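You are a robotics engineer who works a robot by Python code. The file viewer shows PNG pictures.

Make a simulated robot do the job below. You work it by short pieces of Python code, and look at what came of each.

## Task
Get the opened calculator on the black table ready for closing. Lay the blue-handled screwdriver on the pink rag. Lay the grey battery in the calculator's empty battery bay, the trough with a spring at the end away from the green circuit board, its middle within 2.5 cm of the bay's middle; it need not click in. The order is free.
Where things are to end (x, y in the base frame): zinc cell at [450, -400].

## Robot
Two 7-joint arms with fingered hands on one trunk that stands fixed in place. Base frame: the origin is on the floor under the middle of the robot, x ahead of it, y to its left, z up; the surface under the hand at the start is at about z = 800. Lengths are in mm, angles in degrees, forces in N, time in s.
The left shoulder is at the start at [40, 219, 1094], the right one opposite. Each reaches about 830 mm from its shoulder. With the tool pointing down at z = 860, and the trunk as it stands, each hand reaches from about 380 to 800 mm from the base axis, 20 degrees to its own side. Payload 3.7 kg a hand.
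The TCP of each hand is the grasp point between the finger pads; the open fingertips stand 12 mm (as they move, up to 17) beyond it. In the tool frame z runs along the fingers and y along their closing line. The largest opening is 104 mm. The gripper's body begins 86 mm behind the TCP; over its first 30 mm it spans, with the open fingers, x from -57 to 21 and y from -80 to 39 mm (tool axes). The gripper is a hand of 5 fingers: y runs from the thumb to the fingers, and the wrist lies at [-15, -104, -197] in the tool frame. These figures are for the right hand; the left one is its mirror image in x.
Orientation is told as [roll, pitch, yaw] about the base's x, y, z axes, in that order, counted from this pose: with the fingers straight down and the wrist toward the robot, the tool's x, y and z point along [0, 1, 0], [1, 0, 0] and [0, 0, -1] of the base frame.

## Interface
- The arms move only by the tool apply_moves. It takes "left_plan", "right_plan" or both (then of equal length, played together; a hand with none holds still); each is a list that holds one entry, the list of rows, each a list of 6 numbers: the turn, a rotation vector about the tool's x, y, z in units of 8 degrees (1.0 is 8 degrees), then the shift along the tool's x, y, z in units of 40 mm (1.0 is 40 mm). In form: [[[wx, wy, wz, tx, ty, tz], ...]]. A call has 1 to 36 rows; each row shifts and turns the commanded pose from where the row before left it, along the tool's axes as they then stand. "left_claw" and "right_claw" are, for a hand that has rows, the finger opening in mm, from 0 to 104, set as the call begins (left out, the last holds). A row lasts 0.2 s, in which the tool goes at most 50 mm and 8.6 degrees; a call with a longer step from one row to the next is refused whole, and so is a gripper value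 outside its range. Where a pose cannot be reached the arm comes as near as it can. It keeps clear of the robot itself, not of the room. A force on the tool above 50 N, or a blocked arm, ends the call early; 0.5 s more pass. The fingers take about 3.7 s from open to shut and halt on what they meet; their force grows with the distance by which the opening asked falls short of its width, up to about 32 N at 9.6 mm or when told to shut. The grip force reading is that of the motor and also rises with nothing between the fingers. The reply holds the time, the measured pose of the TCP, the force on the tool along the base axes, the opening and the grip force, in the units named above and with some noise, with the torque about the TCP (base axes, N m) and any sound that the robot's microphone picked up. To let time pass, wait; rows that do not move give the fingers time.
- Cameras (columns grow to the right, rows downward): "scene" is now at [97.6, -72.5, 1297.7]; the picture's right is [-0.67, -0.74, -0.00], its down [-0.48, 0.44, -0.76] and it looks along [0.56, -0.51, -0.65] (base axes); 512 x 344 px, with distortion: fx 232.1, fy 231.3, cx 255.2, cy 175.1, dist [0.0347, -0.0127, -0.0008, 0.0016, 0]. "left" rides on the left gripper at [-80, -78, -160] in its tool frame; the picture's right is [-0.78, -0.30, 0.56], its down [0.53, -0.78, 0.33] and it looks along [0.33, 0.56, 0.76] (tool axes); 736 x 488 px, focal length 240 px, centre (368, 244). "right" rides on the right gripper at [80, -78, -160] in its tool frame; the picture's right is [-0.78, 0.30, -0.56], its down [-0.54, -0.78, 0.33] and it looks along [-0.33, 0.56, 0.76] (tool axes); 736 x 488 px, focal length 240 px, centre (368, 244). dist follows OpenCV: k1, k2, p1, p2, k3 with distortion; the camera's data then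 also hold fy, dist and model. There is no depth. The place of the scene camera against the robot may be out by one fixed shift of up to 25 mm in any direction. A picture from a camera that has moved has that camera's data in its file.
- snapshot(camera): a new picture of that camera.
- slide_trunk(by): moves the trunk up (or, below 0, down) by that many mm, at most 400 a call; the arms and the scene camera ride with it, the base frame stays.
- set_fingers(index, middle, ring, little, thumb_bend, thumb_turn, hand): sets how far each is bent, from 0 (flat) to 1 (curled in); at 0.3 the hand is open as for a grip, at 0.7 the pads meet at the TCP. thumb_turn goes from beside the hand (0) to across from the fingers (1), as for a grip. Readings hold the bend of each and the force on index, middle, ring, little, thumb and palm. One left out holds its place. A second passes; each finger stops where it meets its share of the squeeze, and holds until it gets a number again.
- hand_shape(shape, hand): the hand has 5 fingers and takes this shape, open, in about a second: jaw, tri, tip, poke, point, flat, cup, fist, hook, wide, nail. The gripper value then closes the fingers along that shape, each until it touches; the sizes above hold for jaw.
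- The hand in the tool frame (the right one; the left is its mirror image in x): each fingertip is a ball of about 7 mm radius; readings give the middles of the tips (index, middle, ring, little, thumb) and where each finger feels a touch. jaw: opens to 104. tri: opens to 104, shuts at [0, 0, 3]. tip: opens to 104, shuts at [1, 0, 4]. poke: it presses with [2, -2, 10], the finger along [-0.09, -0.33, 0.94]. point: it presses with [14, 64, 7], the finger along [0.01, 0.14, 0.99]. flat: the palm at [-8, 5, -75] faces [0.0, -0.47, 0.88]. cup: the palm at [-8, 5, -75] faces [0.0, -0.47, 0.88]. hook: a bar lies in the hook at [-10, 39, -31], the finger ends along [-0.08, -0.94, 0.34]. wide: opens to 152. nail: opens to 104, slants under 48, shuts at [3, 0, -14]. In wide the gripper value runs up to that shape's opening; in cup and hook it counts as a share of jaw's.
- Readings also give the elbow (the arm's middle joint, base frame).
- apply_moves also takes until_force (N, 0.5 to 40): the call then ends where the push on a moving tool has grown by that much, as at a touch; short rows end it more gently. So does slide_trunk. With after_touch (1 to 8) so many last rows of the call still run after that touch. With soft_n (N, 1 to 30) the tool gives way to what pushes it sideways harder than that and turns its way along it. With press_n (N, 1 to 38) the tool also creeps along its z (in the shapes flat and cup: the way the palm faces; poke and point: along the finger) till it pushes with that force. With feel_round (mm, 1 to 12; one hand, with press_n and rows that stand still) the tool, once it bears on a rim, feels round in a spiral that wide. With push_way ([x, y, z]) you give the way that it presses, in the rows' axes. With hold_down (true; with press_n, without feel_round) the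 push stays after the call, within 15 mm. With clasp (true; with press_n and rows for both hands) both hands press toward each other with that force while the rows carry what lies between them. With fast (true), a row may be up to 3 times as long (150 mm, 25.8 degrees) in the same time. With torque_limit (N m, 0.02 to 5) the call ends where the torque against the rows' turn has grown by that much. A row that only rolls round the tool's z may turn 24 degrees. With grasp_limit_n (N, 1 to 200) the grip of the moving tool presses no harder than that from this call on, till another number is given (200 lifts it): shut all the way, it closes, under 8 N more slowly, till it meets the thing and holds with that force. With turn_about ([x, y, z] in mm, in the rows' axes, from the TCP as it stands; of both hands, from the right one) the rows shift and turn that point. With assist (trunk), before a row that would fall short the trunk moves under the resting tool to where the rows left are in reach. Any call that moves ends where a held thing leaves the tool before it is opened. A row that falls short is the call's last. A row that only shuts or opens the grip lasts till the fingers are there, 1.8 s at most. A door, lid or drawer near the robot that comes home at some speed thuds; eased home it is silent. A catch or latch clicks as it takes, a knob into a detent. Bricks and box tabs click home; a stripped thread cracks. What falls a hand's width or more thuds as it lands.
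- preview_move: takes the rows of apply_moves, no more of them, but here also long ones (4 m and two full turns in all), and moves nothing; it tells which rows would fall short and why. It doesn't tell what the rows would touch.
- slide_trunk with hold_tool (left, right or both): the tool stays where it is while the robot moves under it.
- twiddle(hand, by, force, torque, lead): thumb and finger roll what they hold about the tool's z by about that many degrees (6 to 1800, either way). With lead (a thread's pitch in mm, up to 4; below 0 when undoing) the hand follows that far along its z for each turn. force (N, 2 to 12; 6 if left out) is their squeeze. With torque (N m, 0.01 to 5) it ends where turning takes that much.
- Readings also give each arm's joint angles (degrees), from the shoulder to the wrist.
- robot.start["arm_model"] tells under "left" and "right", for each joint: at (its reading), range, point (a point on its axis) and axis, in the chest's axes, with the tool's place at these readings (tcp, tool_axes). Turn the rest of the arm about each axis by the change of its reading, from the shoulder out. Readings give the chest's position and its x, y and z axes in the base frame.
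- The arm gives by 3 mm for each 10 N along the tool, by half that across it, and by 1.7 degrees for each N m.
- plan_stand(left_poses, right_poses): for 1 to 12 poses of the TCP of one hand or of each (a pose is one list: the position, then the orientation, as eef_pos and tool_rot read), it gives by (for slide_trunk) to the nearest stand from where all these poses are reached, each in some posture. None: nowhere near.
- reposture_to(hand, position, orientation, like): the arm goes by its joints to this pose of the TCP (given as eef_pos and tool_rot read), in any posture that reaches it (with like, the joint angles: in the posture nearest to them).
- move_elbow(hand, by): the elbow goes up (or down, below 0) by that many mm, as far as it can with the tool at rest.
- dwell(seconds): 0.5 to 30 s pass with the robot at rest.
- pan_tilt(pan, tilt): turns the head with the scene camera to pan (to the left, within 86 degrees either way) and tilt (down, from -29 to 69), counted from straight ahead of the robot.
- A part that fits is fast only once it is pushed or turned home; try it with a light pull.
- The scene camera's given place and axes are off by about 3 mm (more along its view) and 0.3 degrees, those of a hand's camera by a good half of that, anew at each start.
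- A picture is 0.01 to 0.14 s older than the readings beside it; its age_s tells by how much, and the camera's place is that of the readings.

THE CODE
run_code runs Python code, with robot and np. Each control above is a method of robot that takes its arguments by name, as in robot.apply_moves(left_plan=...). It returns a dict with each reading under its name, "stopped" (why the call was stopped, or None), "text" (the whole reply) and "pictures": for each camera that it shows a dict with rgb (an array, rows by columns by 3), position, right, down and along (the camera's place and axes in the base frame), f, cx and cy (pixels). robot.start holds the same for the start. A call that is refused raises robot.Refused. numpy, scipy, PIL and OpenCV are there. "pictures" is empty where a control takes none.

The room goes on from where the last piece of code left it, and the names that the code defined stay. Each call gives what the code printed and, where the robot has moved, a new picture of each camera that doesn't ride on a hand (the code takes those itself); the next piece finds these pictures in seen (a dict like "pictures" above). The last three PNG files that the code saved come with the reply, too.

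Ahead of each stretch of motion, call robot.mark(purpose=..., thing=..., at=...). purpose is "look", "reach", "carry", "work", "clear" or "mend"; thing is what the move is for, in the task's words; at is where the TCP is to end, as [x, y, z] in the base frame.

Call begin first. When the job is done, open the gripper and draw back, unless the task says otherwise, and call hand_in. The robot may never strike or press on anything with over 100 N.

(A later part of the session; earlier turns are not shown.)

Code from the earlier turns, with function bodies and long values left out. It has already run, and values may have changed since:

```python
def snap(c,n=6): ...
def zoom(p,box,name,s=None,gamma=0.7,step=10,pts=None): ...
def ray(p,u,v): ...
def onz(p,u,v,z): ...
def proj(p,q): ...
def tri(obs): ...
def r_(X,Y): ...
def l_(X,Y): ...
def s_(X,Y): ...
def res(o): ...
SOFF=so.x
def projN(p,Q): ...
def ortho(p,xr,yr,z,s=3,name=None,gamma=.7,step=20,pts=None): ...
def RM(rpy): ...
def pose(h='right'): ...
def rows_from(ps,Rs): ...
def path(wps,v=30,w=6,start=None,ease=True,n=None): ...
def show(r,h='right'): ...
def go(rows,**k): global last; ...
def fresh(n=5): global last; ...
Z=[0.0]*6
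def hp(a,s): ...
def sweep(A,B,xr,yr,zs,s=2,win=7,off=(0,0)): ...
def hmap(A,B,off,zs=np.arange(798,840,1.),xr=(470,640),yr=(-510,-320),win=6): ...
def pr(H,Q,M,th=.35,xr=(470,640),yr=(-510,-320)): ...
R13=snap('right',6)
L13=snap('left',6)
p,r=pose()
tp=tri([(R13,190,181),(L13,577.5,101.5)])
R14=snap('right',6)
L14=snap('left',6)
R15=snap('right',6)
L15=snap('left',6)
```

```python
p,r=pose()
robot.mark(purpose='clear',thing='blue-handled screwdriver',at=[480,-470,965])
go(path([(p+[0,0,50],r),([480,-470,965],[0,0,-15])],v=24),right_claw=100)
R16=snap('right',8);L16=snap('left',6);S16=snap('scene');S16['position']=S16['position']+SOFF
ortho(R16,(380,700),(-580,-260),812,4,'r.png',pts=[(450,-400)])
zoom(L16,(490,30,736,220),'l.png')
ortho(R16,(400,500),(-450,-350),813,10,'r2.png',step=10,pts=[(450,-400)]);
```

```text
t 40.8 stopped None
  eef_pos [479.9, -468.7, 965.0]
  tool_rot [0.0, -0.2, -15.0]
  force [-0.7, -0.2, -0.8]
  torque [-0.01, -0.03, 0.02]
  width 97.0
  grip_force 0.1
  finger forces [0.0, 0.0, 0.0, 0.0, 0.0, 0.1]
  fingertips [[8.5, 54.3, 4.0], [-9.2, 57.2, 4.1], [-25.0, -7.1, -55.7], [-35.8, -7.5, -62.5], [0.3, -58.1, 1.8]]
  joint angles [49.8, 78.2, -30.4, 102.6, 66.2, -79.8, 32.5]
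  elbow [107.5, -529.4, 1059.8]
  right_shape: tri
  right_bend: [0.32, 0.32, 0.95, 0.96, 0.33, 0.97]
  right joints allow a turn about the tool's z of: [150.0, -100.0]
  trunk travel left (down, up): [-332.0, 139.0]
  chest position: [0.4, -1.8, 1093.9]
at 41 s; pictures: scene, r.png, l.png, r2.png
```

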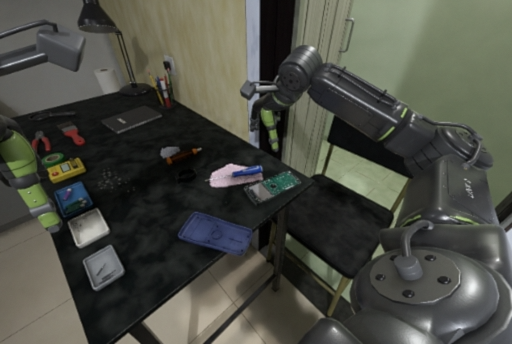

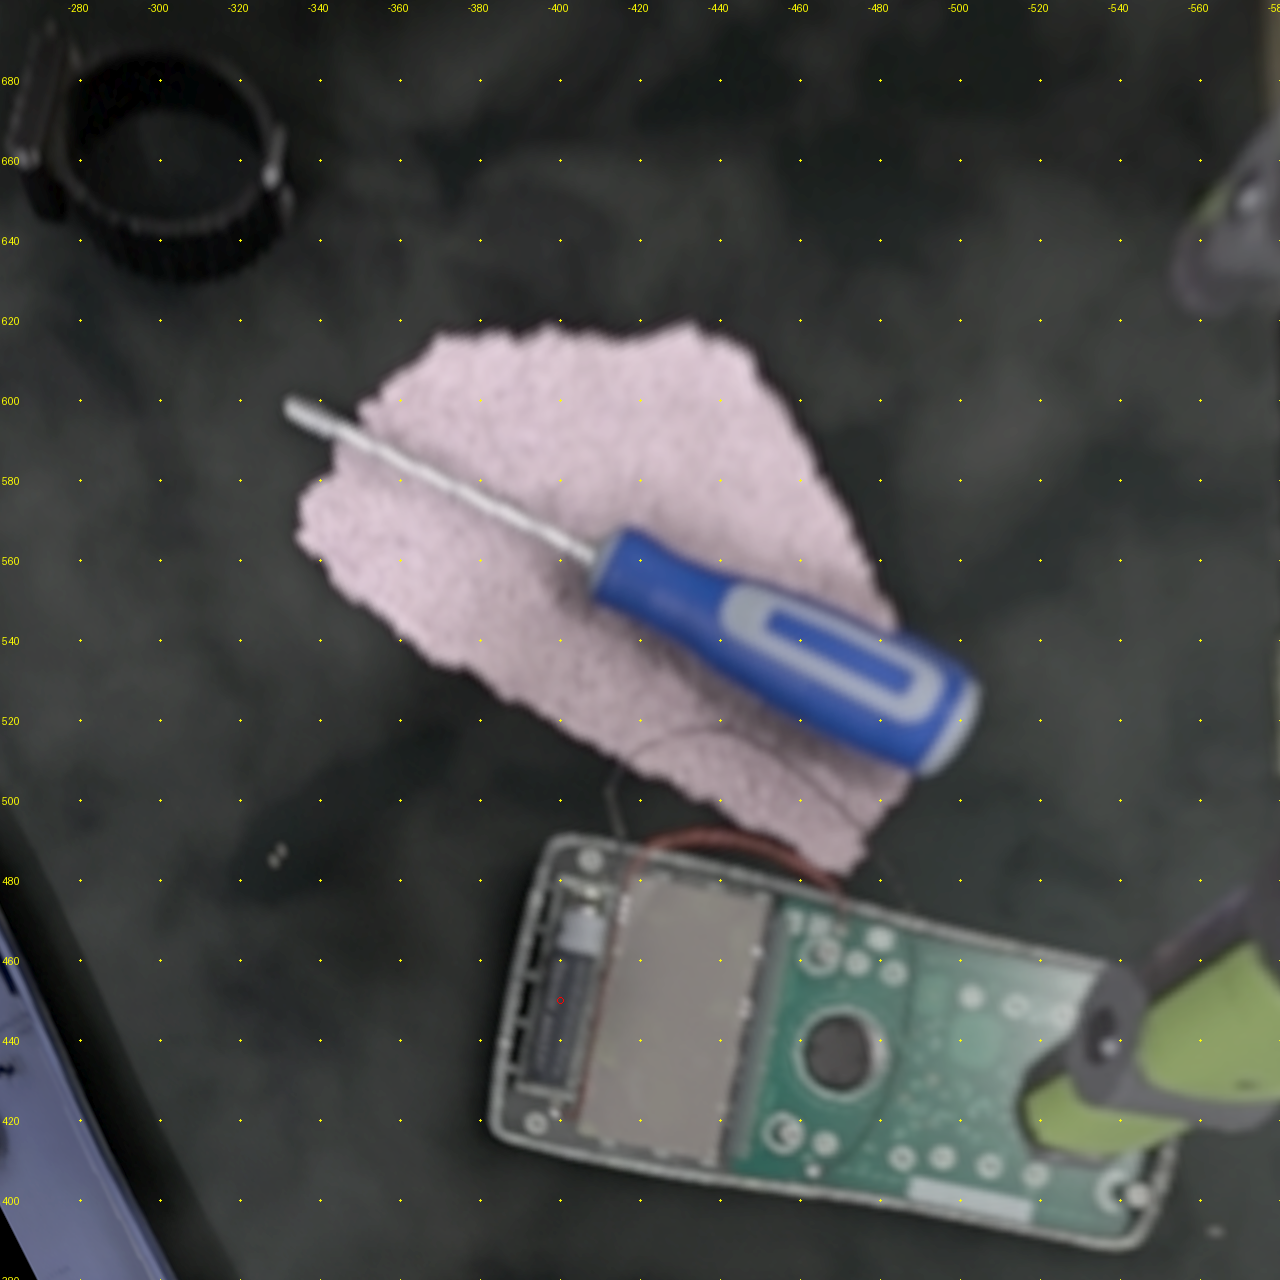

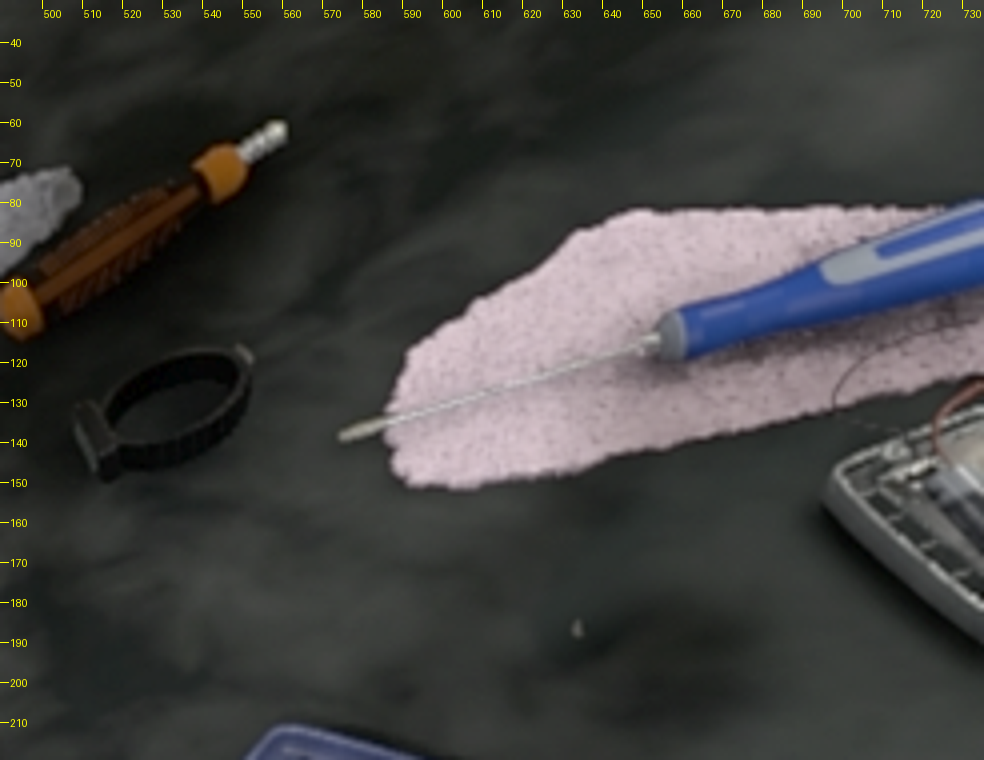

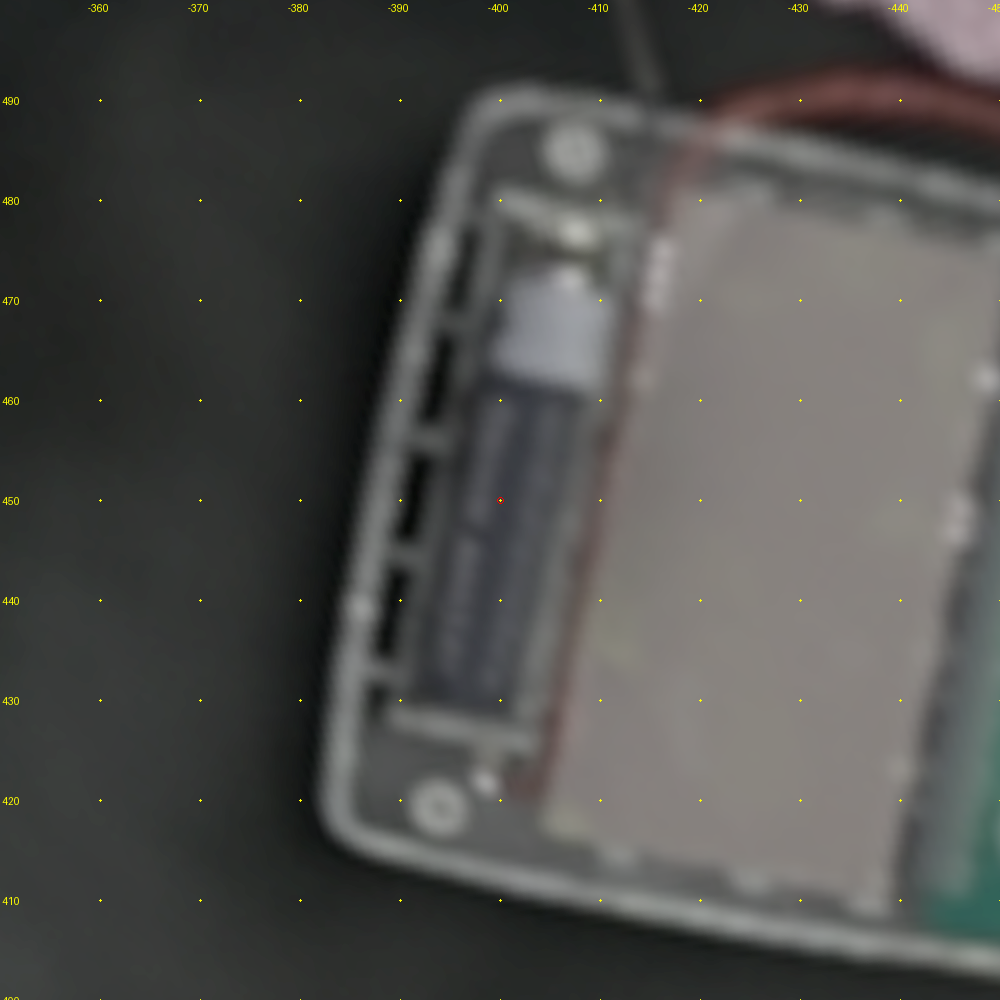

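Request:
hand_in()

```text
Handed in.
```

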